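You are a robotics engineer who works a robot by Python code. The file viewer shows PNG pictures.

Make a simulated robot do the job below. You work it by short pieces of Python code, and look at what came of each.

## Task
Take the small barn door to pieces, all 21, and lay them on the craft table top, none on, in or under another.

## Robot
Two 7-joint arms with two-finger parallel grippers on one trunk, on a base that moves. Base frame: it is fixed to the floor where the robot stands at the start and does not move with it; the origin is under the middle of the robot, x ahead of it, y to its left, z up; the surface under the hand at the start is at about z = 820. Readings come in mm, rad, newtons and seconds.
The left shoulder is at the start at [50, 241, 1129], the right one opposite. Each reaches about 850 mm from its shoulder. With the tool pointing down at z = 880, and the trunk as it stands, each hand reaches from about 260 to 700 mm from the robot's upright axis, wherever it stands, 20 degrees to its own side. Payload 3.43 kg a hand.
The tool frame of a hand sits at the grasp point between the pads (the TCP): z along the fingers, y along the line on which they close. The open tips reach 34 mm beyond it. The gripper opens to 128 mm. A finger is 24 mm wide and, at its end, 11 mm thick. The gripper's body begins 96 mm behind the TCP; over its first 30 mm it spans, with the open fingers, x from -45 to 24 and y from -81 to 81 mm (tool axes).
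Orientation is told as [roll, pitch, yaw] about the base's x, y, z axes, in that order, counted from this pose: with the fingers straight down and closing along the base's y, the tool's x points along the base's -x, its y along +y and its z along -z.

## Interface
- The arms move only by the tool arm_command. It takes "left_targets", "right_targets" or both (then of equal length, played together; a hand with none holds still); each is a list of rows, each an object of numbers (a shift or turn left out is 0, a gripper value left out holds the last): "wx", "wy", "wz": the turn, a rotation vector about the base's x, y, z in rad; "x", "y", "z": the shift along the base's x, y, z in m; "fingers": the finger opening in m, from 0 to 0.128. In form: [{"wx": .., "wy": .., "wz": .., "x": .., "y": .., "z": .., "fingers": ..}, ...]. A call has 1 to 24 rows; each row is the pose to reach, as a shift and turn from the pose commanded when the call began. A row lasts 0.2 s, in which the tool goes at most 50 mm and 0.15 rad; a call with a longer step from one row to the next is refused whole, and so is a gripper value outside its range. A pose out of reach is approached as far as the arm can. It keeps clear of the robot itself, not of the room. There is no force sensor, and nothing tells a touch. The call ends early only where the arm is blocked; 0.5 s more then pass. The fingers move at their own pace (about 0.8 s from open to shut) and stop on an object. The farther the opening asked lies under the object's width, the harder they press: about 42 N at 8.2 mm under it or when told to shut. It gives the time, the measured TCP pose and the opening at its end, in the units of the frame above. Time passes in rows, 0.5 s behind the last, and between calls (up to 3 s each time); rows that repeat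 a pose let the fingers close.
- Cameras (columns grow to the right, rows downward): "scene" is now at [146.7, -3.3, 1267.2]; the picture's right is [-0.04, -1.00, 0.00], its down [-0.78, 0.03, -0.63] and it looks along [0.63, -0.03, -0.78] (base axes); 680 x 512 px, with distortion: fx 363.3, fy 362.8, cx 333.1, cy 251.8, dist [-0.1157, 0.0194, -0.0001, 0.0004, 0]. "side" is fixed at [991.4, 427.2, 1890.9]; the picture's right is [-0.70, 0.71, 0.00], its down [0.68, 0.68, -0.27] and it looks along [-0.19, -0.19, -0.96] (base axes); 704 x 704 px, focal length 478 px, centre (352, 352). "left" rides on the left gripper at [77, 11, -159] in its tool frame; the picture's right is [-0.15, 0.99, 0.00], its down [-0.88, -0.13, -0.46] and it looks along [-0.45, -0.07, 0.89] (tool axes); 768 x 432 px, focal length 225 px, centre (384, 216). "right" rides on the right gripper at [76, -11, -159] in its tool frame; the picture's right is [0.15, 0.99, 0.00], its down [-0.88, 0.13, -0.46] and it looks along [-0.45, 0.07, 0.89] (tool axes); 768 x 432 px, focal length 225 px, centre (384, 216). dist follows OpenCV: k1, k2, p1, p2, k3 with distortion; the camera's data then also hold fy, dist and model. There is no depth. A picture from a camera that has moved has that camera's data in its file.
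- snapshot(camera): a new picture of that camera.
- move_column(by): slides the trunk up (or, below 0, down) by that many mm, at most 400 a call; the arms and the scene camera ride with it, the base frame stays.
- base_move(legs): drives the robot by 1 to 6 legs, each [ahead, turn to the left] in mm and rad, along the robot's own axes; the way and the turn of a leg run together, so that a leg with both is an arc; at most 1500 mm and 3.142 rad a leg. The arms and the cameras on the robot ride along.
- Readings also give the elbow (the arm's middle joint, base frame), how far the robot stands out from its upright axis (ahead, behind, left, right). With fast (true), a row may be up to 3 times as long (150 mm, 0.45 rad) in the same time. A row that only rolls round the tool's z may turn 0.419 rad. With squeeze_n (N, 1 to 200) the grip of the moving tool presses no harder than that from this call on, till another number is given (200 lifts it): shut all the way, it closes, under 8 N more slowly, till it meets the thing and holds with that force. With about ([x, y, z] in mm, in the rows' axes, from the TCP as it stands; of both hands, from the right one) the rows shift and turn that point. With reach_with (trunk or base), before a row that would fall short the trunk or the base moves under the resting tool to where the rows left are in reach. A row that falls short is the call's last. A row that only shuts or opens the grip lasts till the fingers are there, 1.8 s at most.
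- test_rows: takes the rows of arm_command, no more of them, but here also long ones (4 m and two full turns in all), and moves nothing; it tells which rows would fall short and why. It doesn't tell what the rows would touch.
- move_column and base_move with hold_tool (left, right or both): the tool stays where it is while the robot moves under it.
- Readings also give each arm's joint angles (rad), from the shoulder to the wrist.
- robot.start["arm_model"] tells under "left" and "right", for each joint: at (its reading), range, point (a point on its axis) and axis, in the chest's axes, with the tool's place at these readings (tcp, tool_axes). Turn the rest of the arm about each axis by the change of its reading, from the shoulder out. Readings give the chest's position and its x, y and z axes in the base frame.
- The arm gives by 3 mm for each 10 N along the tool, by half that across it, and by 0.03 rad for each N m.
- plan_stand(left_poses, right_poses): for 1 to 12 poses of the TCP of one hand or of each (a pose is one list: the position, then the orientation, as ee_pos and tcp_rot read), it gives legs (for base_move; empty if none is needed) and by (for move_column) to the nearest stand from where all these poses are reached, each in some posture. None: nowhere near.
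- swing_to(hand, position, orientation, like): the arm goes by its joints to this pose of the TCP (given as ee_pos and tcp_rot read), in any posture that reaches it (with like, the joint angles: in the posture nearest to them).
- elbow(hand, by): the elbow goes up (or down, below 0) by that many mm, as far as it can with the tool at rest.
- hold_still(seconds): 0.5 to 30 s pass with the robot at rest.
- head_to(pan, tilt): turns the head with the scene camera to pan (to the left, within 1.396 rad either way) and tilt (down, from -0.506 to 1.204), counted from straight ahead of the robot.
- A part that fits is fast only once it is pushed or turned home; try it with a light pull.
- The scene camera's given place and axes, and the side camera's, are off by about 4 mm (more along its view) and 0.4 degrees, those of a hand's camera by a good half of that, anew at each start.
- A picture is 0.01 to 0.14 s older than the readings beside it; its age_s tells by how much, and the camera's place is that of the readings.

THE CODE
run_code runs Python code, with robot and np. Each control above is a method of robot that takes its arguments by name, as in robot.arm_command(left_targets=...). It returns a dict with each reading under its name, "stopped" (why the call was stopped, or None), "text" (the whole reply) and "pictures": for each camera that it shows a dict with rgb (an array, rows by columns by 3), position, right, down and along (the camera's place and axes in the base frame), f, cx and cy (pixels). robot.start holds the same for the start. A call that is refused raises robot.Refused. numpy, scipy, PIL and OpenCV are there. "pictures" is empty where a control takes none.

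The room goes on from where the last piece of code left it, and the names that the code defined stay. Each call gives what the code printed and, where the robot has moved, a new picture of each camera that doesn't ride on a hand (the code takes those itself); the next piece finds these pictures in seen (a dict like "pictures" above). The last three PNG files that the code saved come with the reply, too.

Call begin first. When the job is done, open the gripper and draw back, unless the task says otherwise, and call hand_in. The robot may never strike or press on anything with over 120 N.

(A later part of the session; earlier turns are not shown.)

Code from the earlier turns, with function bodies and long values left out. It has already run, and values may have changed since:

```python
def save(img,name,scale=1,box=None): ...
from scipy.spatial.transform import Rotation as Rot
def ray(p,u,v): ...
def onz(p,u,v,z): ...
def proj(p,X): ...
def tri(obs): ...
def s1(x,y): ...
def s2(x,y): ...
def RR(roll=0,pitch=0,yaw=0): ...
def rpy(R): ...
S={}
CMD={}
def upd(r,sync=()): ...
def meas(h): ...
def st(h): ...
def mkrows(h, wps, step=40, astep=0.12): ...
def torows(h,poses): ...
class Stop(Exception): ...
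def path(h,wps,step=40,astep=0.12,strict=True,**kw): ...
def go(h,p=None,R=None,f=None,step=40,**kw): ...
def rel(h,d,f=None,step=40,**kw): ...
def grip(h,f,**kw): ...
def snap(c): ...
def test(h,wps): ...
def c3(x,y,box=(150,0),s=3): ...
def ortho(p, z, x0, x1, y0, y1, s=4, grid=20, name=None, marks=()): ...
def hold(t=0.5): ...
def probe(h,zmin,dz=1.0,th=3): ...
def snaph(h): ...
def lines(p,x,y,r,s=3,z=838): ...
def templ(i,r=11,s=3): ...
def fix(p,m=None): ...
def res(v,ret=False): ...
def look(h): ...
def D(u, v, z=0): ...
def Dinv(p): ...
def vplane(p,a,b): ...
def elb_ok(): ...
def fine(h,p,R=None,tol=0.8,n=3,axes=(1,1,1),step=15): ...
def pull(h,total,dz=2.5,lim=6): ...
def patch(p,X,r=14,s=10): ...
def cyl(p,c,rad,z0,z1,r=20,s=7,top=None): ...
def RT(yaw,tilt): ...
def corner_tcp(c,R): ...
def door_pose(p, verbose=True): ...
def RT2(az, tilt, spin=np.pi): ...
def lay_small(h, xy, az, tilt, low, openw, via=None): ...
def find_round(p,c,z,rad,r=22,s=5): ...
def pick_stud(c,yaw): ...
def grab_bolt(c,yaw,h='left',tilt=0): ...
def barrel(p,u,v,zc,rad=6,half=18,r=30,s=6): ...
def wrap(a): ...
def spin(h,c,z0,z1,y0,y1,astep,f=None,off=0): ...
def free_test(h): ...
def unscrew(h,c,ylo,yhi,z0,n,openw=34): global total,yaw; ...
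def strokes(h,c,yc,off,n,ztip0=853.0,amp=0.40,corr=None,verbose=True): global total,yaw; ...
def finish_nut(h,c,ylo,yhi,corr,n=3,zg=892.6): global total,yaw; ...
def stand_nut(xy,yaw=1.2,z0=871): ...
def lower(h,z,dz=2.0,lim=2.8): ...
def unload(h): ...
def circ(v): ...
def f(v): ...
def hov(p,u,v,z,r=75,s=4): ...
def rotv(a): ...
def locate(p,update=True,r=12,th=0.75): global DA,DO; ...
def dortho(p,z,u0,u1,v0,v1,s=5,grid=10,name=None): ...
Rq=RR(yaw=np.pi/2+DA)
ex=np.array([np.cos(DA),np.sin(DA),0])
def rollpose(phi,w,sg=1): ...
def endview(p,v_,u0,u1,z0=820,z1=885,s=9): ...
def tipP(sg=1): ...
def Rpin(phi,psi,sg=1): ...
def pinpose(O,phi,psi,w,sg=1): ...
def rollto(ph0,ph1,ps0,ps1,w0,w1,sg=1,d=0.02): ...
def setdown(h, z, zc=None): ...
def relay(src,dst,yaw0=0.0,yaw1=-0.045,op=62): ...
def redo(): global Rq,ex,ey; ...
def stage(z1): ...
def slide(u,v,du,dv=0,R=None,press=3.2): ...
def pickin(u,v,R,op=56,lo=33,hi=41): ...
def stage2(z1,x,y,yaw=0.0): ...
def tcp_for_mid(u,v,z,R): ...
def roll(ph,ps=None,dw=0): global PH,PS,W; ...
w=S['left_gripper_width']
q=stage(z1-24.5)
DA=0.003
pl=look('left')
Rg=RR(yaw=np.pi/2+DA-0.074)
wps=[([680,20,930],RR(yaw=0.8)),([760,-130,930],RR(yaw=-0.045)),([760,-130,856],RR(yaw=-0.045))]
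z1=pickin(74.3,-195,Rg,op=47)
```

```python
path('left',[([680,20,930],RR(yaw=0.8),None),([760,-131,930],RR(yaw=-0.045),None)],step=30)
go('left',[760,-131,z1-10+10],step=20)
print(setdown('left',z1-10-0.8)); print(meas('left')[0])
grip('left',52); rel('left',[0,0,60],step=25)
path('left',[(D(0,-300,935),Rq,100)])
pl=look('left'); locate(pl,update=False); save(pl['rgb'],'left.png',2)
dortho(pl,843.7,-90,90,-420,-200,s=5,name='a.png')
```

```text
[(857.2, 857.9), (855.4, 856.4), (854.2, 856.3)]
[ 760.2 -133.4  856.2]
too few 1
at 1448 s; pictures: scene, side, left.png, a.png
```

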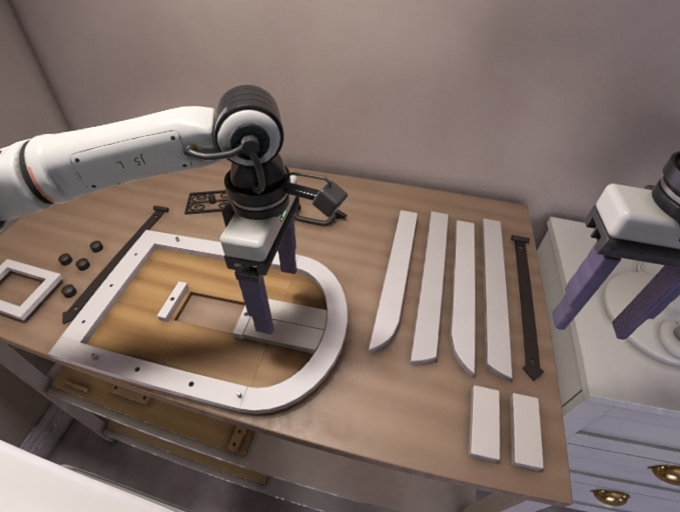

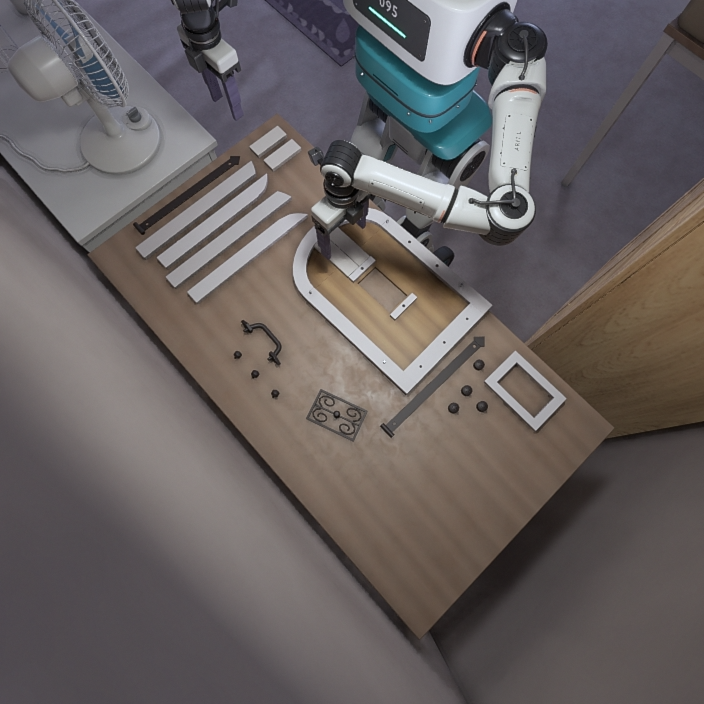

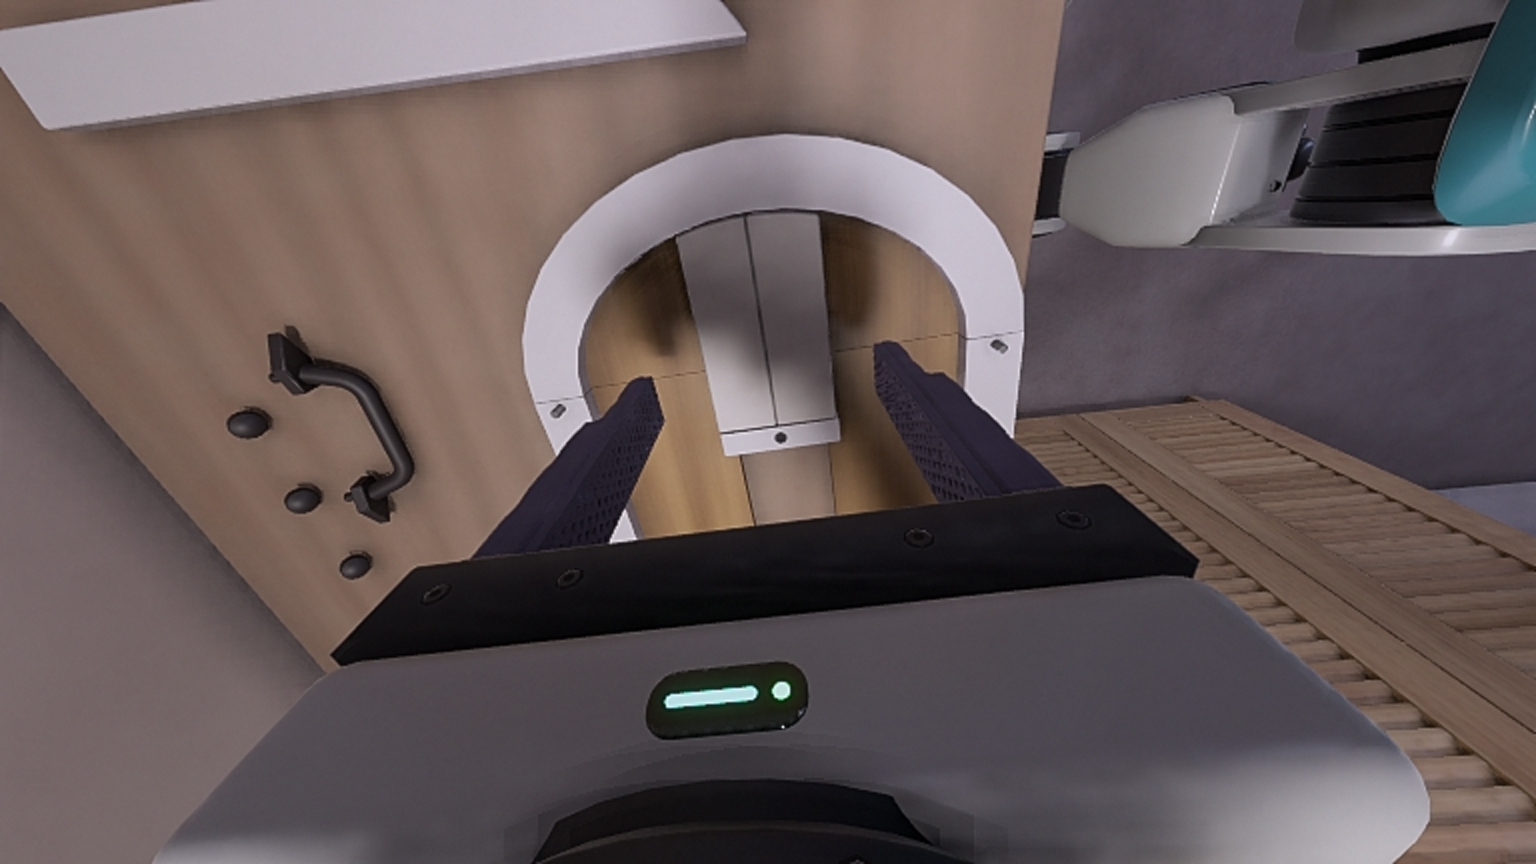

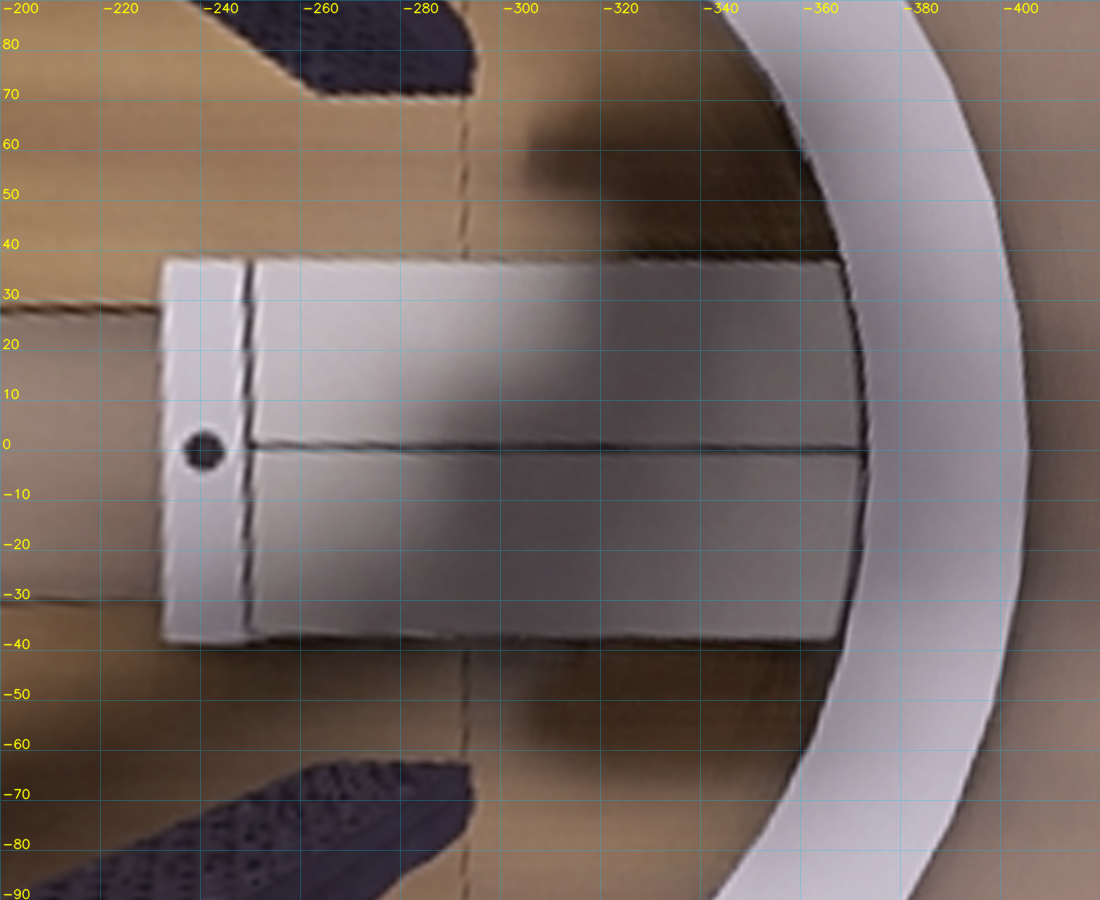

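```python
path('left',[(D(0,-309,905),Rq,94)])
print(Dinv(fine('left',D(0,-309,884))))
print(lower('left',865.5,dz=3)[-3:])
z1=meas('left')[0][2]; assert z1<868
grip('left',0,squeeze_n=30); hold(0.5); w=S['left_gripper_width']; print('w',w,'z',z1); assert 70<w<79
print(pull('left',18,dz=2.5,lim=3))
ps=look('scene'); save(ps['rgb'],'scene.png',4,(40,190,380,430))
save(look('left')['rgb'],'left.png',2)
```

```text
[   0.2 -308.7]
[(867.7, 868.2), (865.0, 867.7), (862.8, 865.0)]
w 74.0 z 865.0
[(0.3, 1.7, 74.0), (2.8, 3.7, 74.0), (5.3, 6.8, 74.0), (7.8, 8.2, 74.0), (10.3, 10.9, 74.0), (12.8, 13.9, 74.0), (15.3, 16.2, 74.0), (17.8, 18.8, 74.0), (20.3, 20.8, 74.0)]
at 1466 s; pictures: scene, side, scene.png, left.png
```

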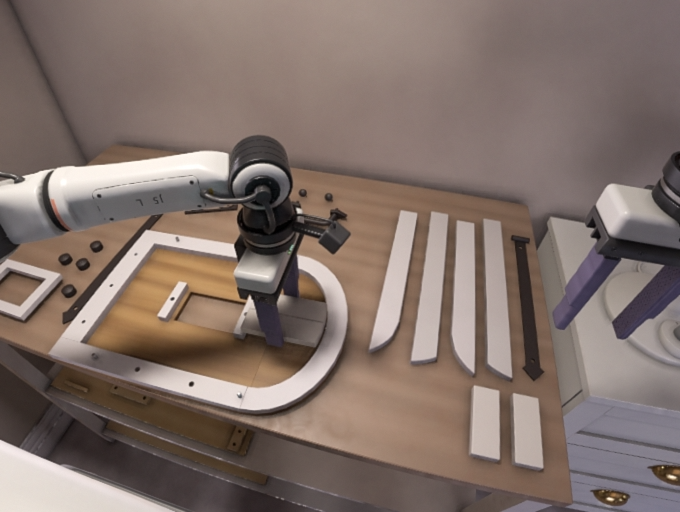

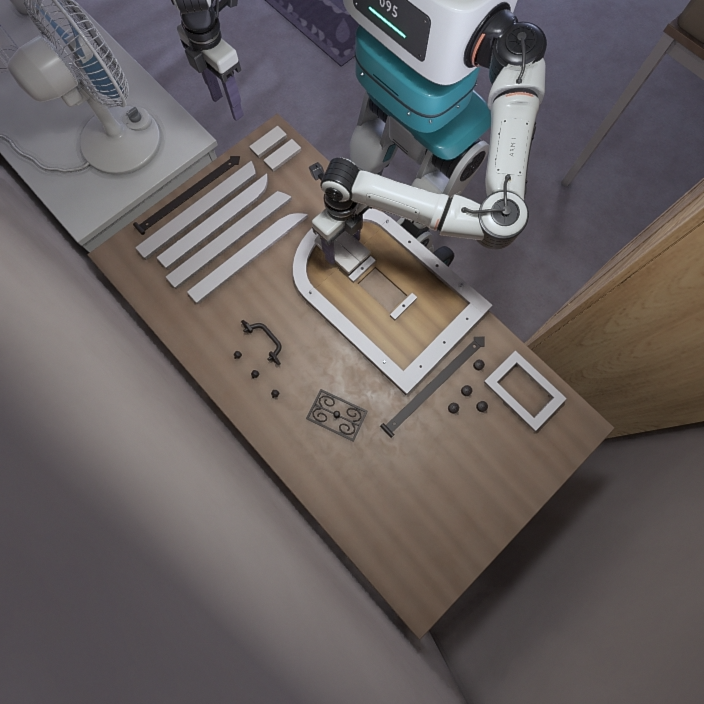

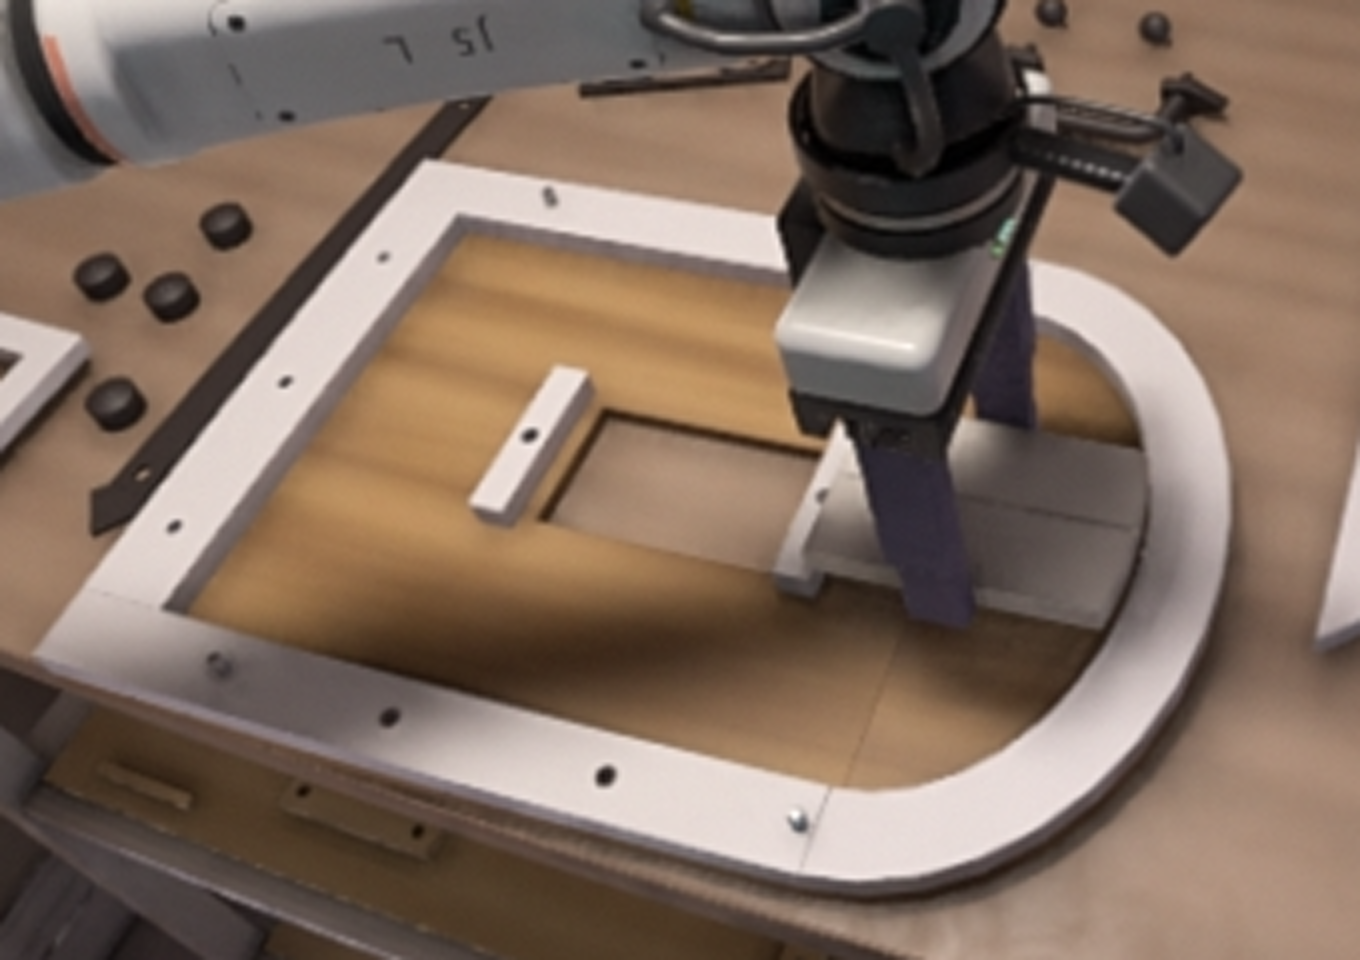

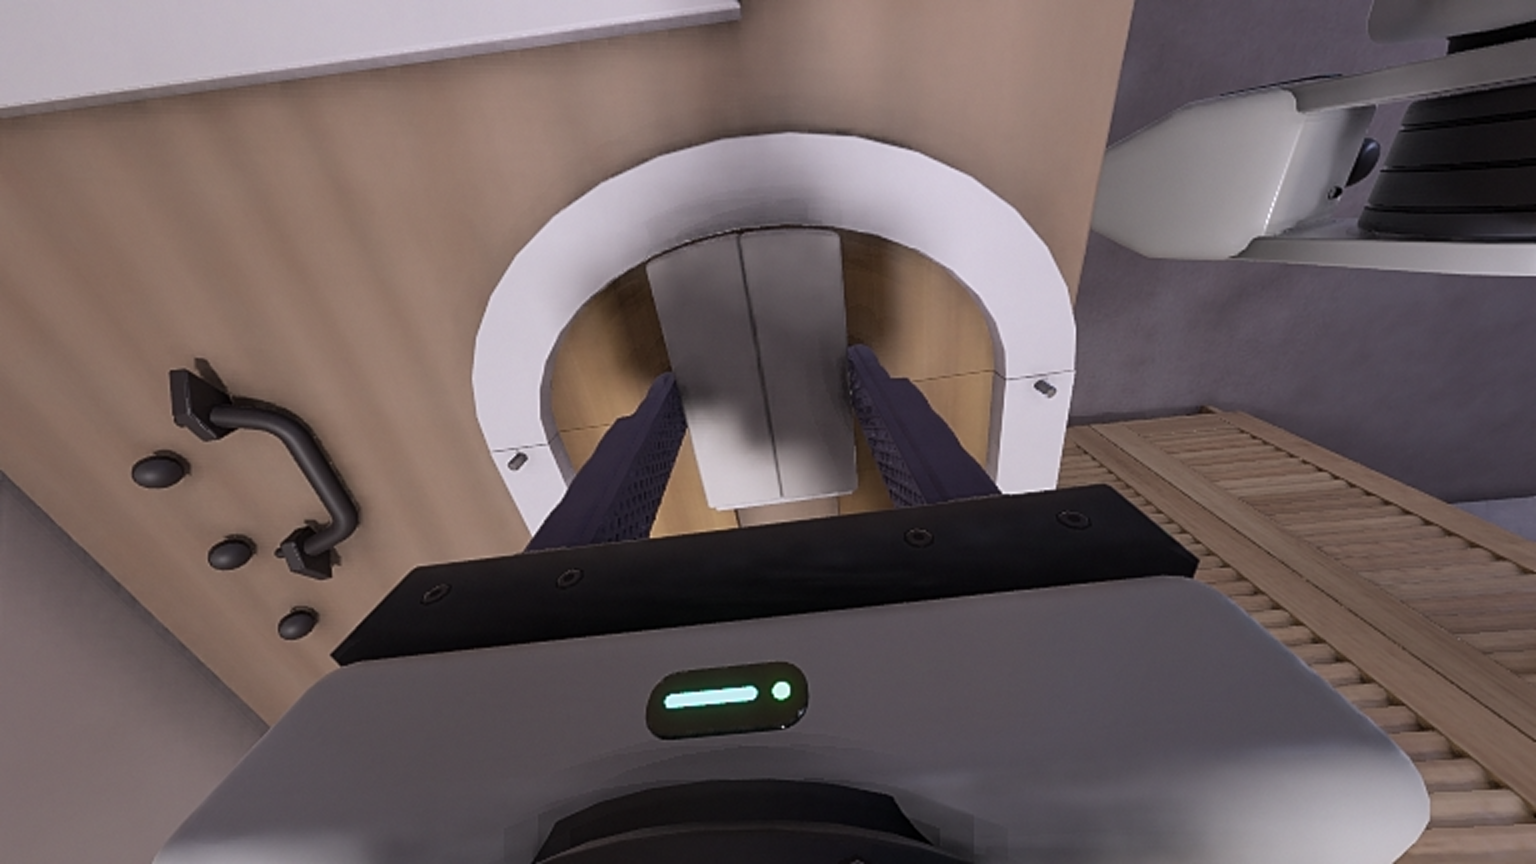

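```python
go('left',D(0,-309,925),step=15); print(S['left_gripper_width'])
ps=look('scene'); ortho(ps,833.2,440,680,-400,-20,s=3.5,name='a.png')
wps=[([560,-100,925],RR(yaw=0.8)),([528,-190,925],RR(yaw=-0.03)),([528,-190,856],RR(yaw=-0.03))]
print(test('left',wps))
```

```text
74.0
every row is in reach
at 1471 s; pictures: scene, side, a.png
```

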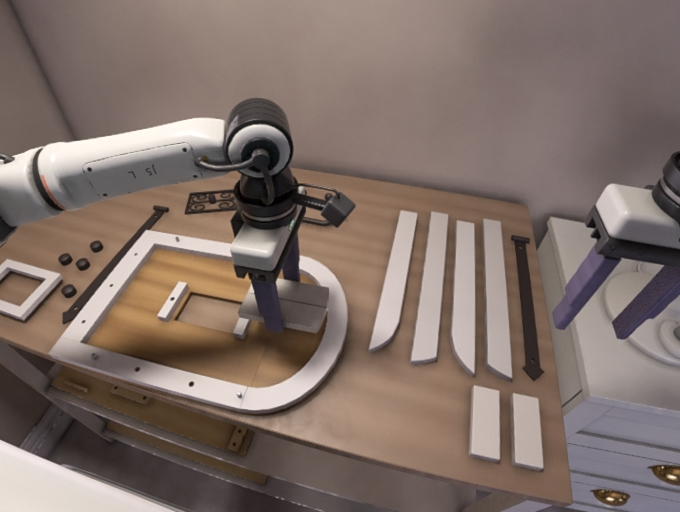

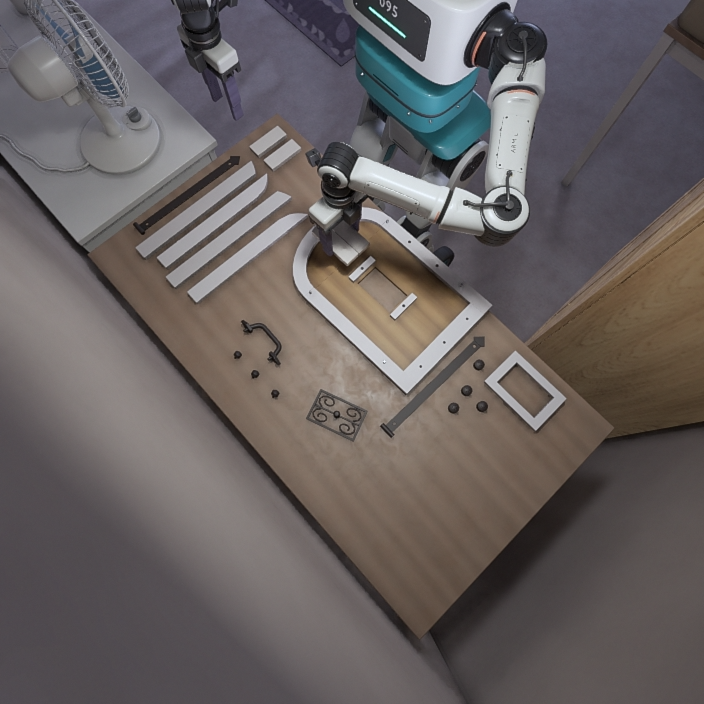

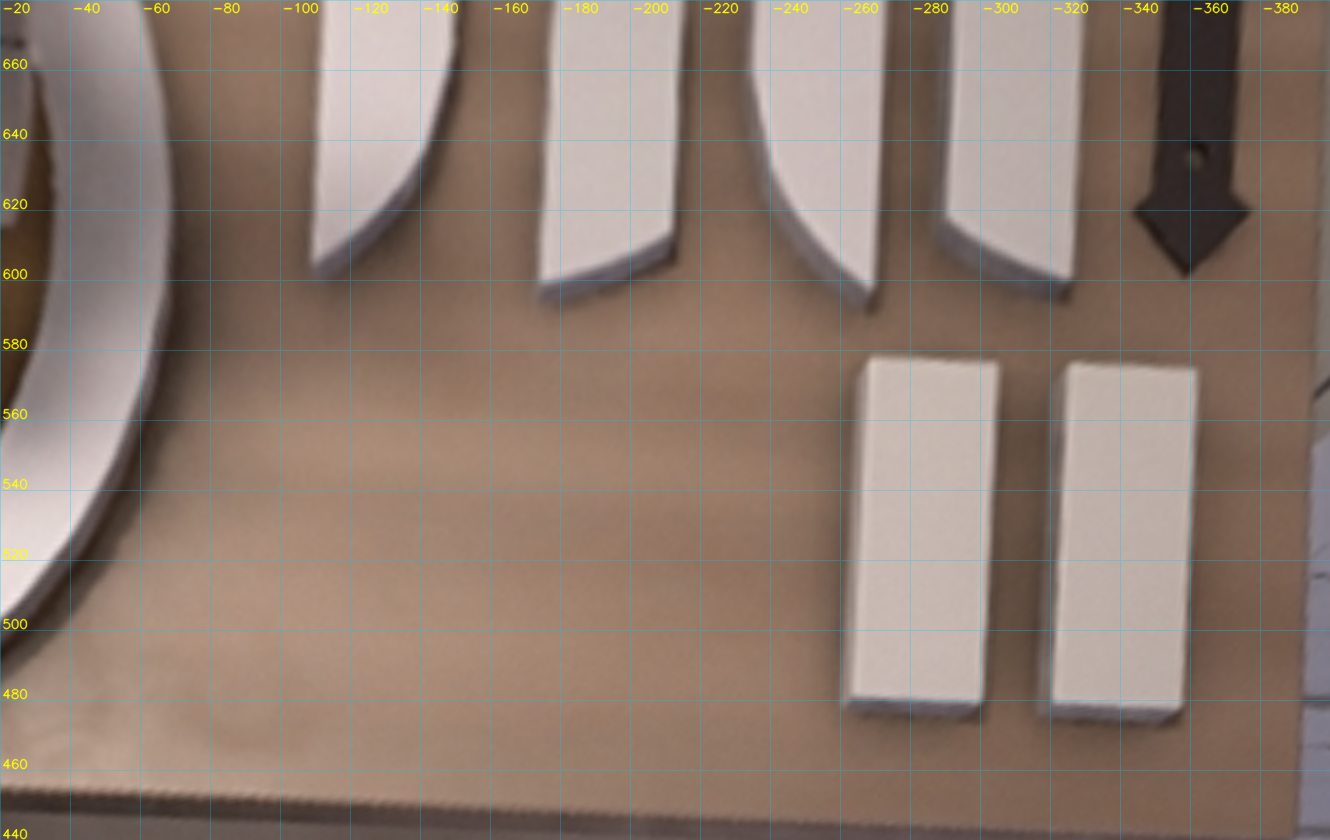

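```python
Rd=RR(yaw=np.pi/2-0.04)
wps=[([520,-172,925],Rd),([520,-172,856],Rd)]
t=test('left',wps); print(t)
if 'short' not in t:
    go('left',[520,-172,925],Rd,step=25)
    go('left',[520,-172,z1-10+10],step=20)
    print(setdown('left',z1-10-0.8)); q=meas('left')[0]; print(q)
    grip('left',90); rel('left',[0,0,65],step=25)
    pl=look('left'); ortho(pl,833.2,440,640,-300,-60,s=4,name='a.png')
```

```text
every row is in reach
[(854.2, 855.5), (852.9, 855.5), (851.6, 855.1)]
[ 520.5 -173.7  856.3]
at 1483 s; pictures: scene, side, a.png
```

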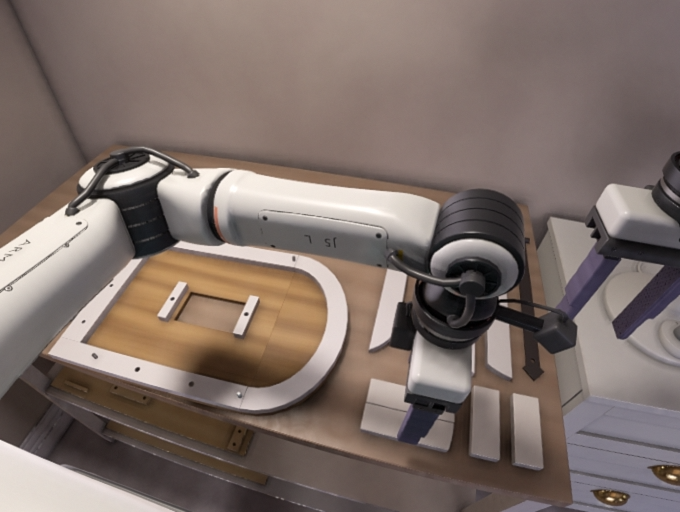

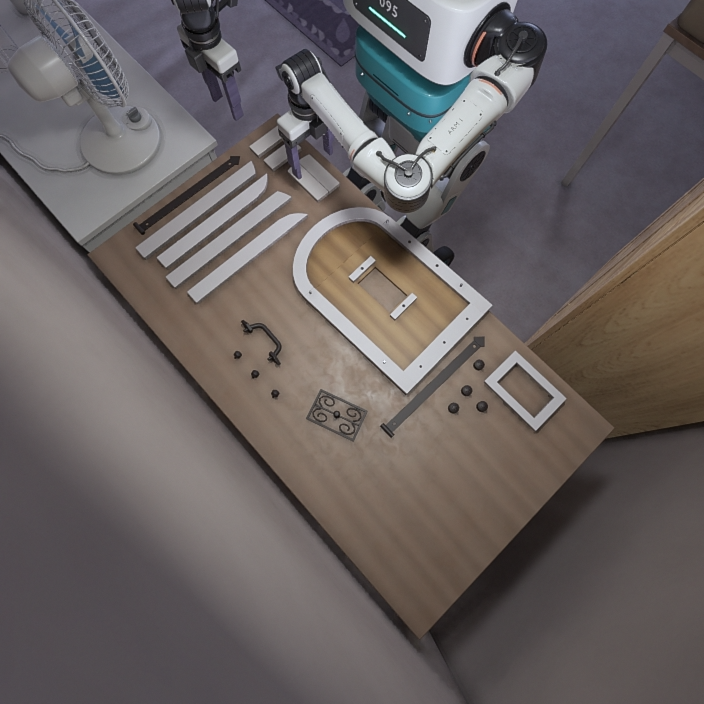

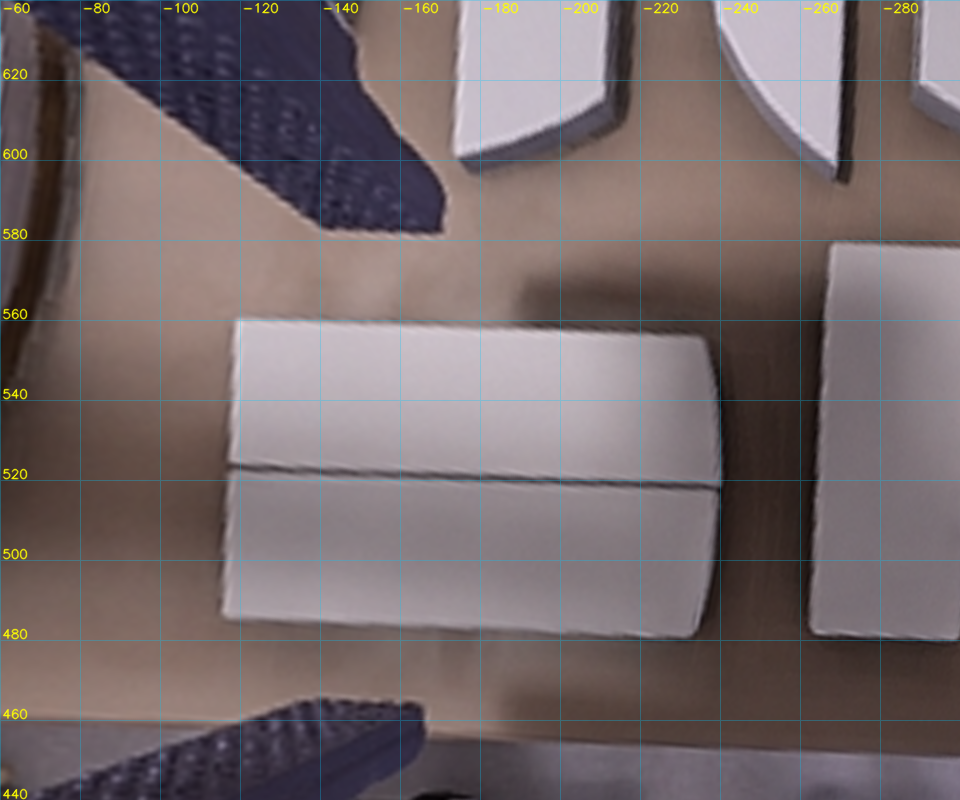

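```python
go('left',[540.5,-175,905],Rd,0)
print(fine('left',[540.5,-177,876]))
o=[]
while CMD['left'][0][2]>867.2-3.0:
    rel('left',[0,0,-1.5]); o.append((round(float(CMD['left'][0][2]),1),round(float(meas('left')[0][2]),1)))
print(o)
for i in range(2):
    rel('left',[10,-0.4,0],step=4); print(meas('left')[0],meas('left')[0]-CMD['left'][0])
rel('left',[0,0,55],step=20)
go('left',[530,-172,930],Rd,110)
pl=look('left'); ortho(pl,833.2,440,640,-300,-60,s=4,name='a.png')
```

```text
[ 541.2 -176.9  875.9]
[(873.3, 874.9), (871.8, 873.8), (870.3, 870.8), (868.8, 871.4), (867.3, 869.9), (865.8, 867.8), (864.3, 867.8), (862.8, 867.8)]
[ 549.8 -177.5  867.3] [-1.  -2.5  4.5]
[ 559.  -178.3  868.2] [-1.8 -2.9  5.4]
at 1495 s; pictures: scene, side, a.png
```

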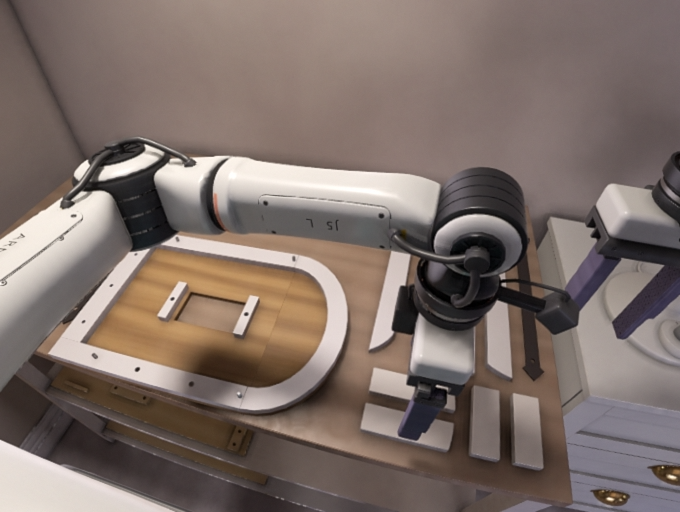

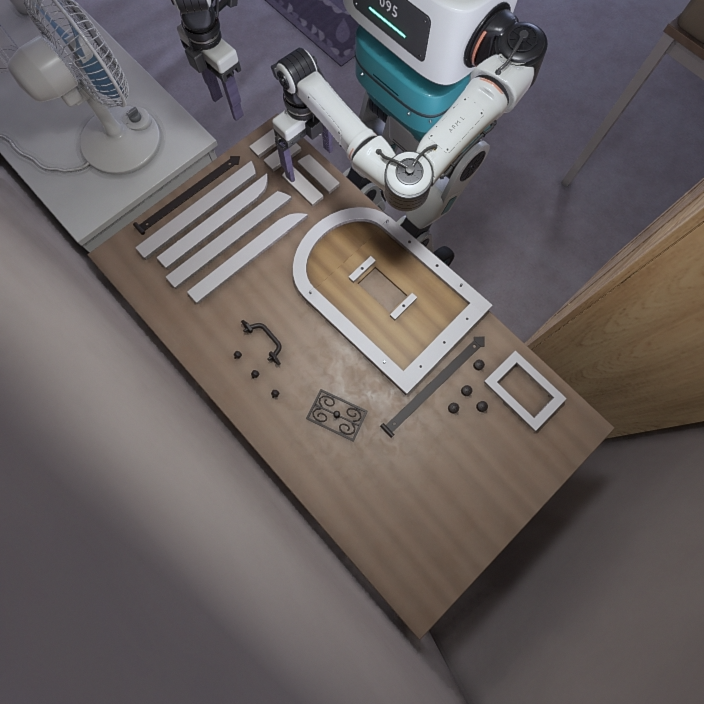

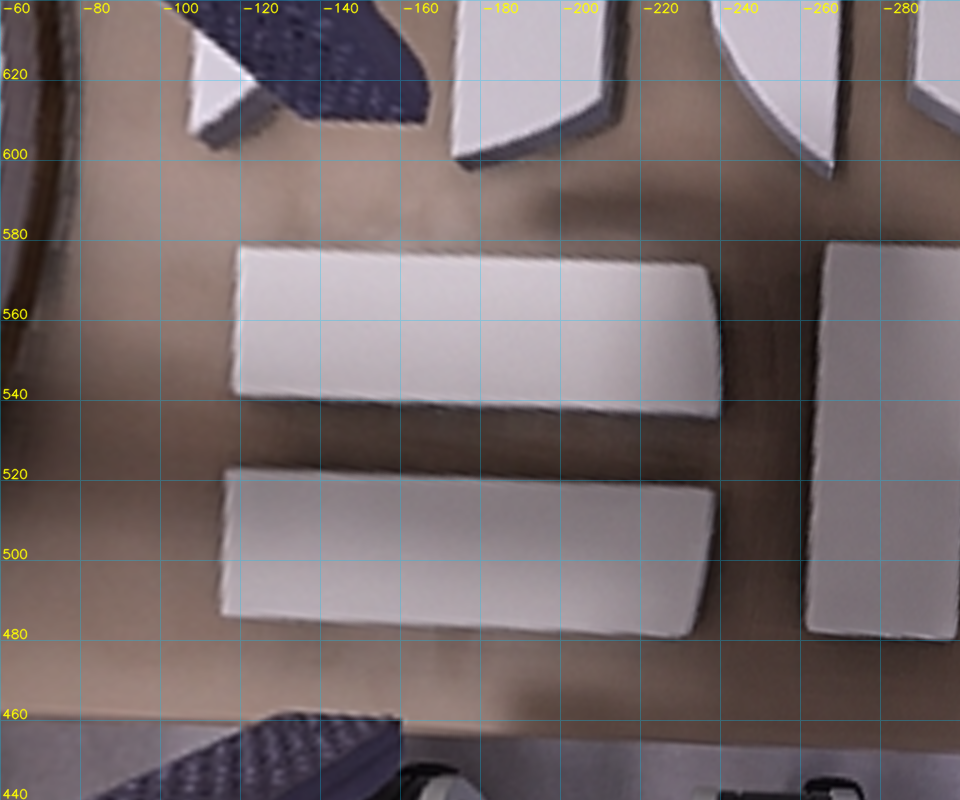

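```python
path('left',[([560,-100,945],None,None),(D(131.5,-175,925),Rq,52)])
print(Dinv(fine('left',D(131,-175,884))))
print(lower('left',867.5,dz=3)[-2:])
assert meas('left')[0][2]<870
print(grip('left',0,squeeze_n=30)); hold(0.5); w=S['left_gripper_width']; print(w,meas('left')[0]-CMD['left'][0]); assert 28<w<36
p0,R0_=CMD['left'][0].copy(),CMD['left'][1].copy()
for k in range(1,5):
    go('left',p0+np.array([36,-9,0])*k/4,Rot.from_euler('z',-0.045*k/4).as_matrix()@R0_,step=4)
    print((meas('left')[0]-CMD['left'][0]).round(1))
grip('left',48); rel('left',[0,0,55],step=20)
DO=np.array([661.,335.]); DA=-0.042; redo()
path('left',[(D(-20,-175,985),RR(yaw=0.1),128)])
pl=look('left'); locate(pl); redo(); save(pl['rgb'],'left.png',2)
```

```text
[ 131.6 -174.3]
[(866.8, 868.8), (865.5, 867.5)]
32.1
32.1 [ 1.5 -2.1  1.8]
[-1.9 -2.4  2.8]
[-3.4 -2.1  3.2]
[-1.9 -2.7  2.2]
[-2.2 -2.1  1.6]
door [658.2 334.9] ang -0.0356 n 6 res 0.84
at 1514 s; pictures: scene, side, left.png
```

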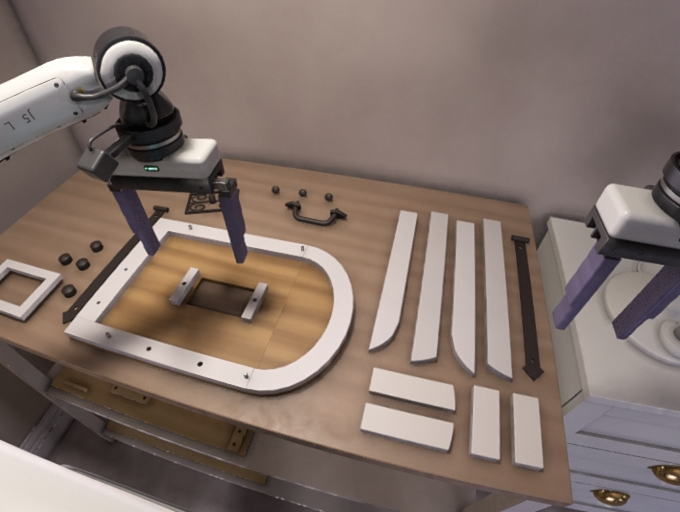

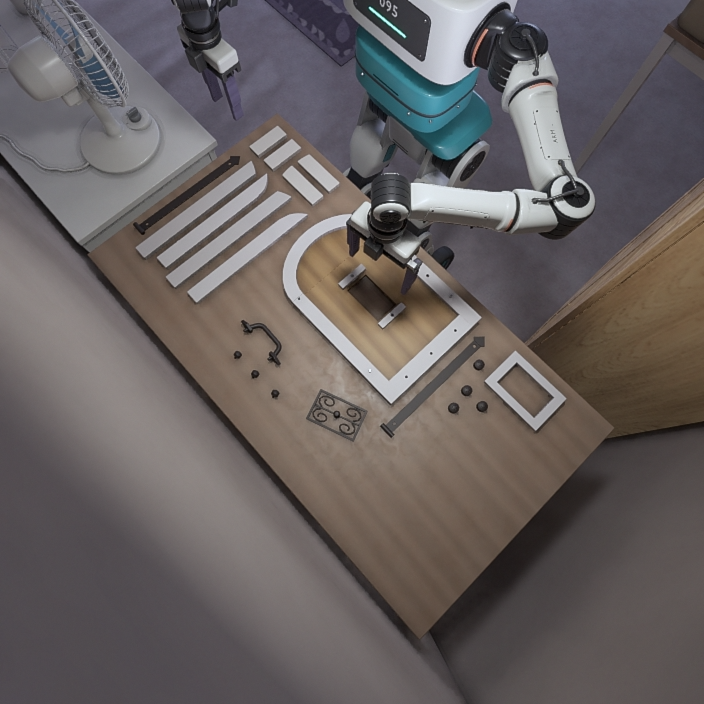

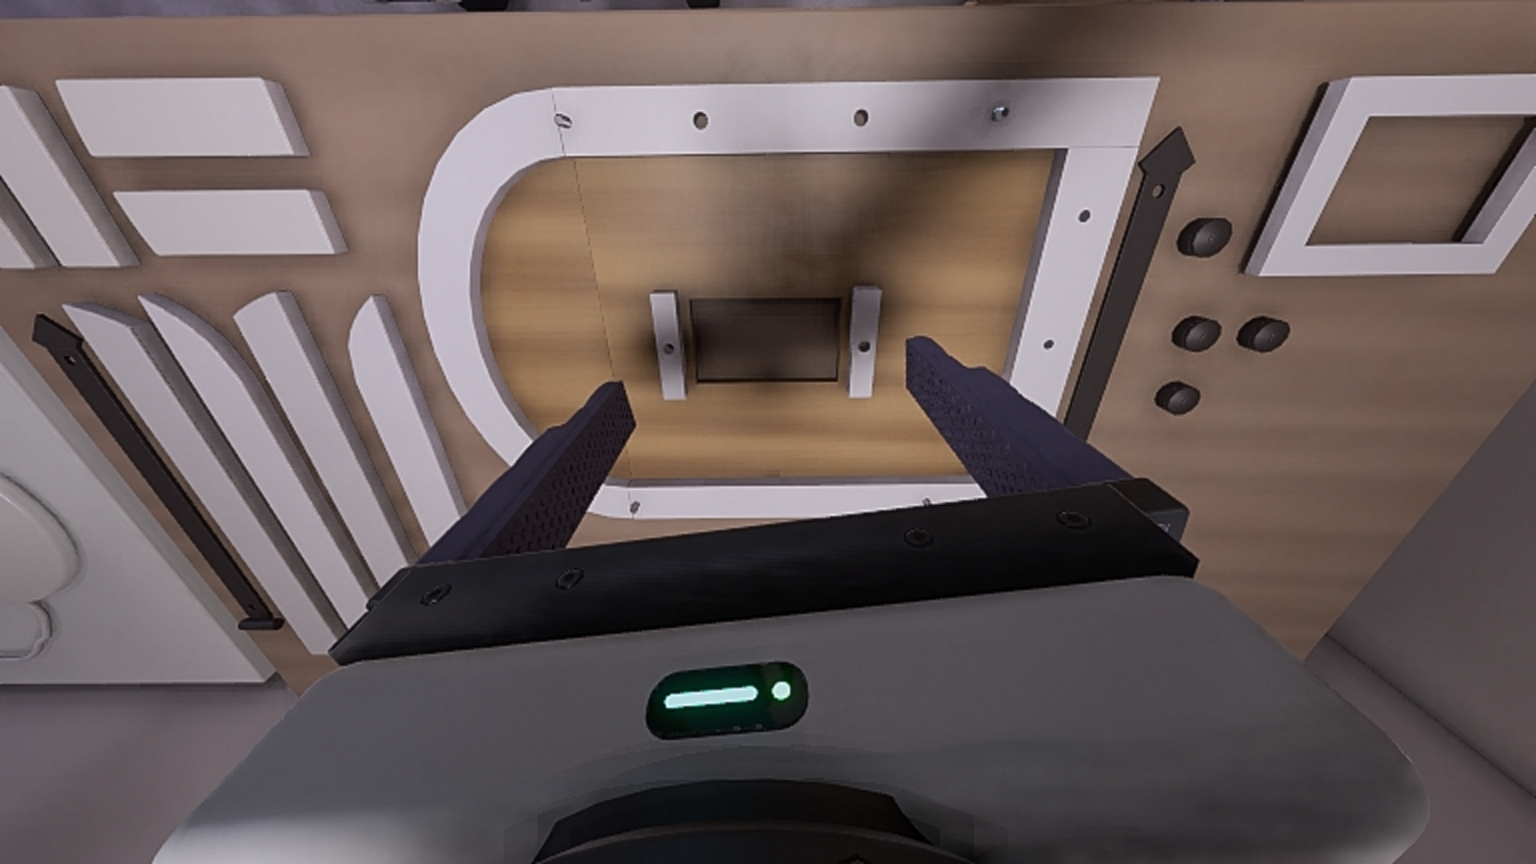

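```python
wl=[([500,110,1060],RR(yaw=0.1))]; wr=[([500,-340,1060],RR())]
print(test('left',wl),test('right',wr))
go('left',wl[0][0],wl[0][1],128); go('right',wr[0][0],wr[0][1],128)
hold(3); print(elb_ok(),S['left_gripper_width'],S['right_gripper_width'],S['left_elbow'],S['right_elbow'])
pd=look('side'); ortho(pd,826,420,1120,-450,780,s=1.25,grid=100,name='a.png')
ps=look('scene'); save(ps['rgb'],'scene.png',2)
save(pd['rgb'],'side.png',3,(80,100,620,480))
```

```text
every row is in reach every row is in reach
128 127.9 128.2 [393.9, 372.5, 1201.7] [378.4, -616.3, 1292.8]
at 1519 s; pictures: scene, side, a.png, scene.png, side.png
```

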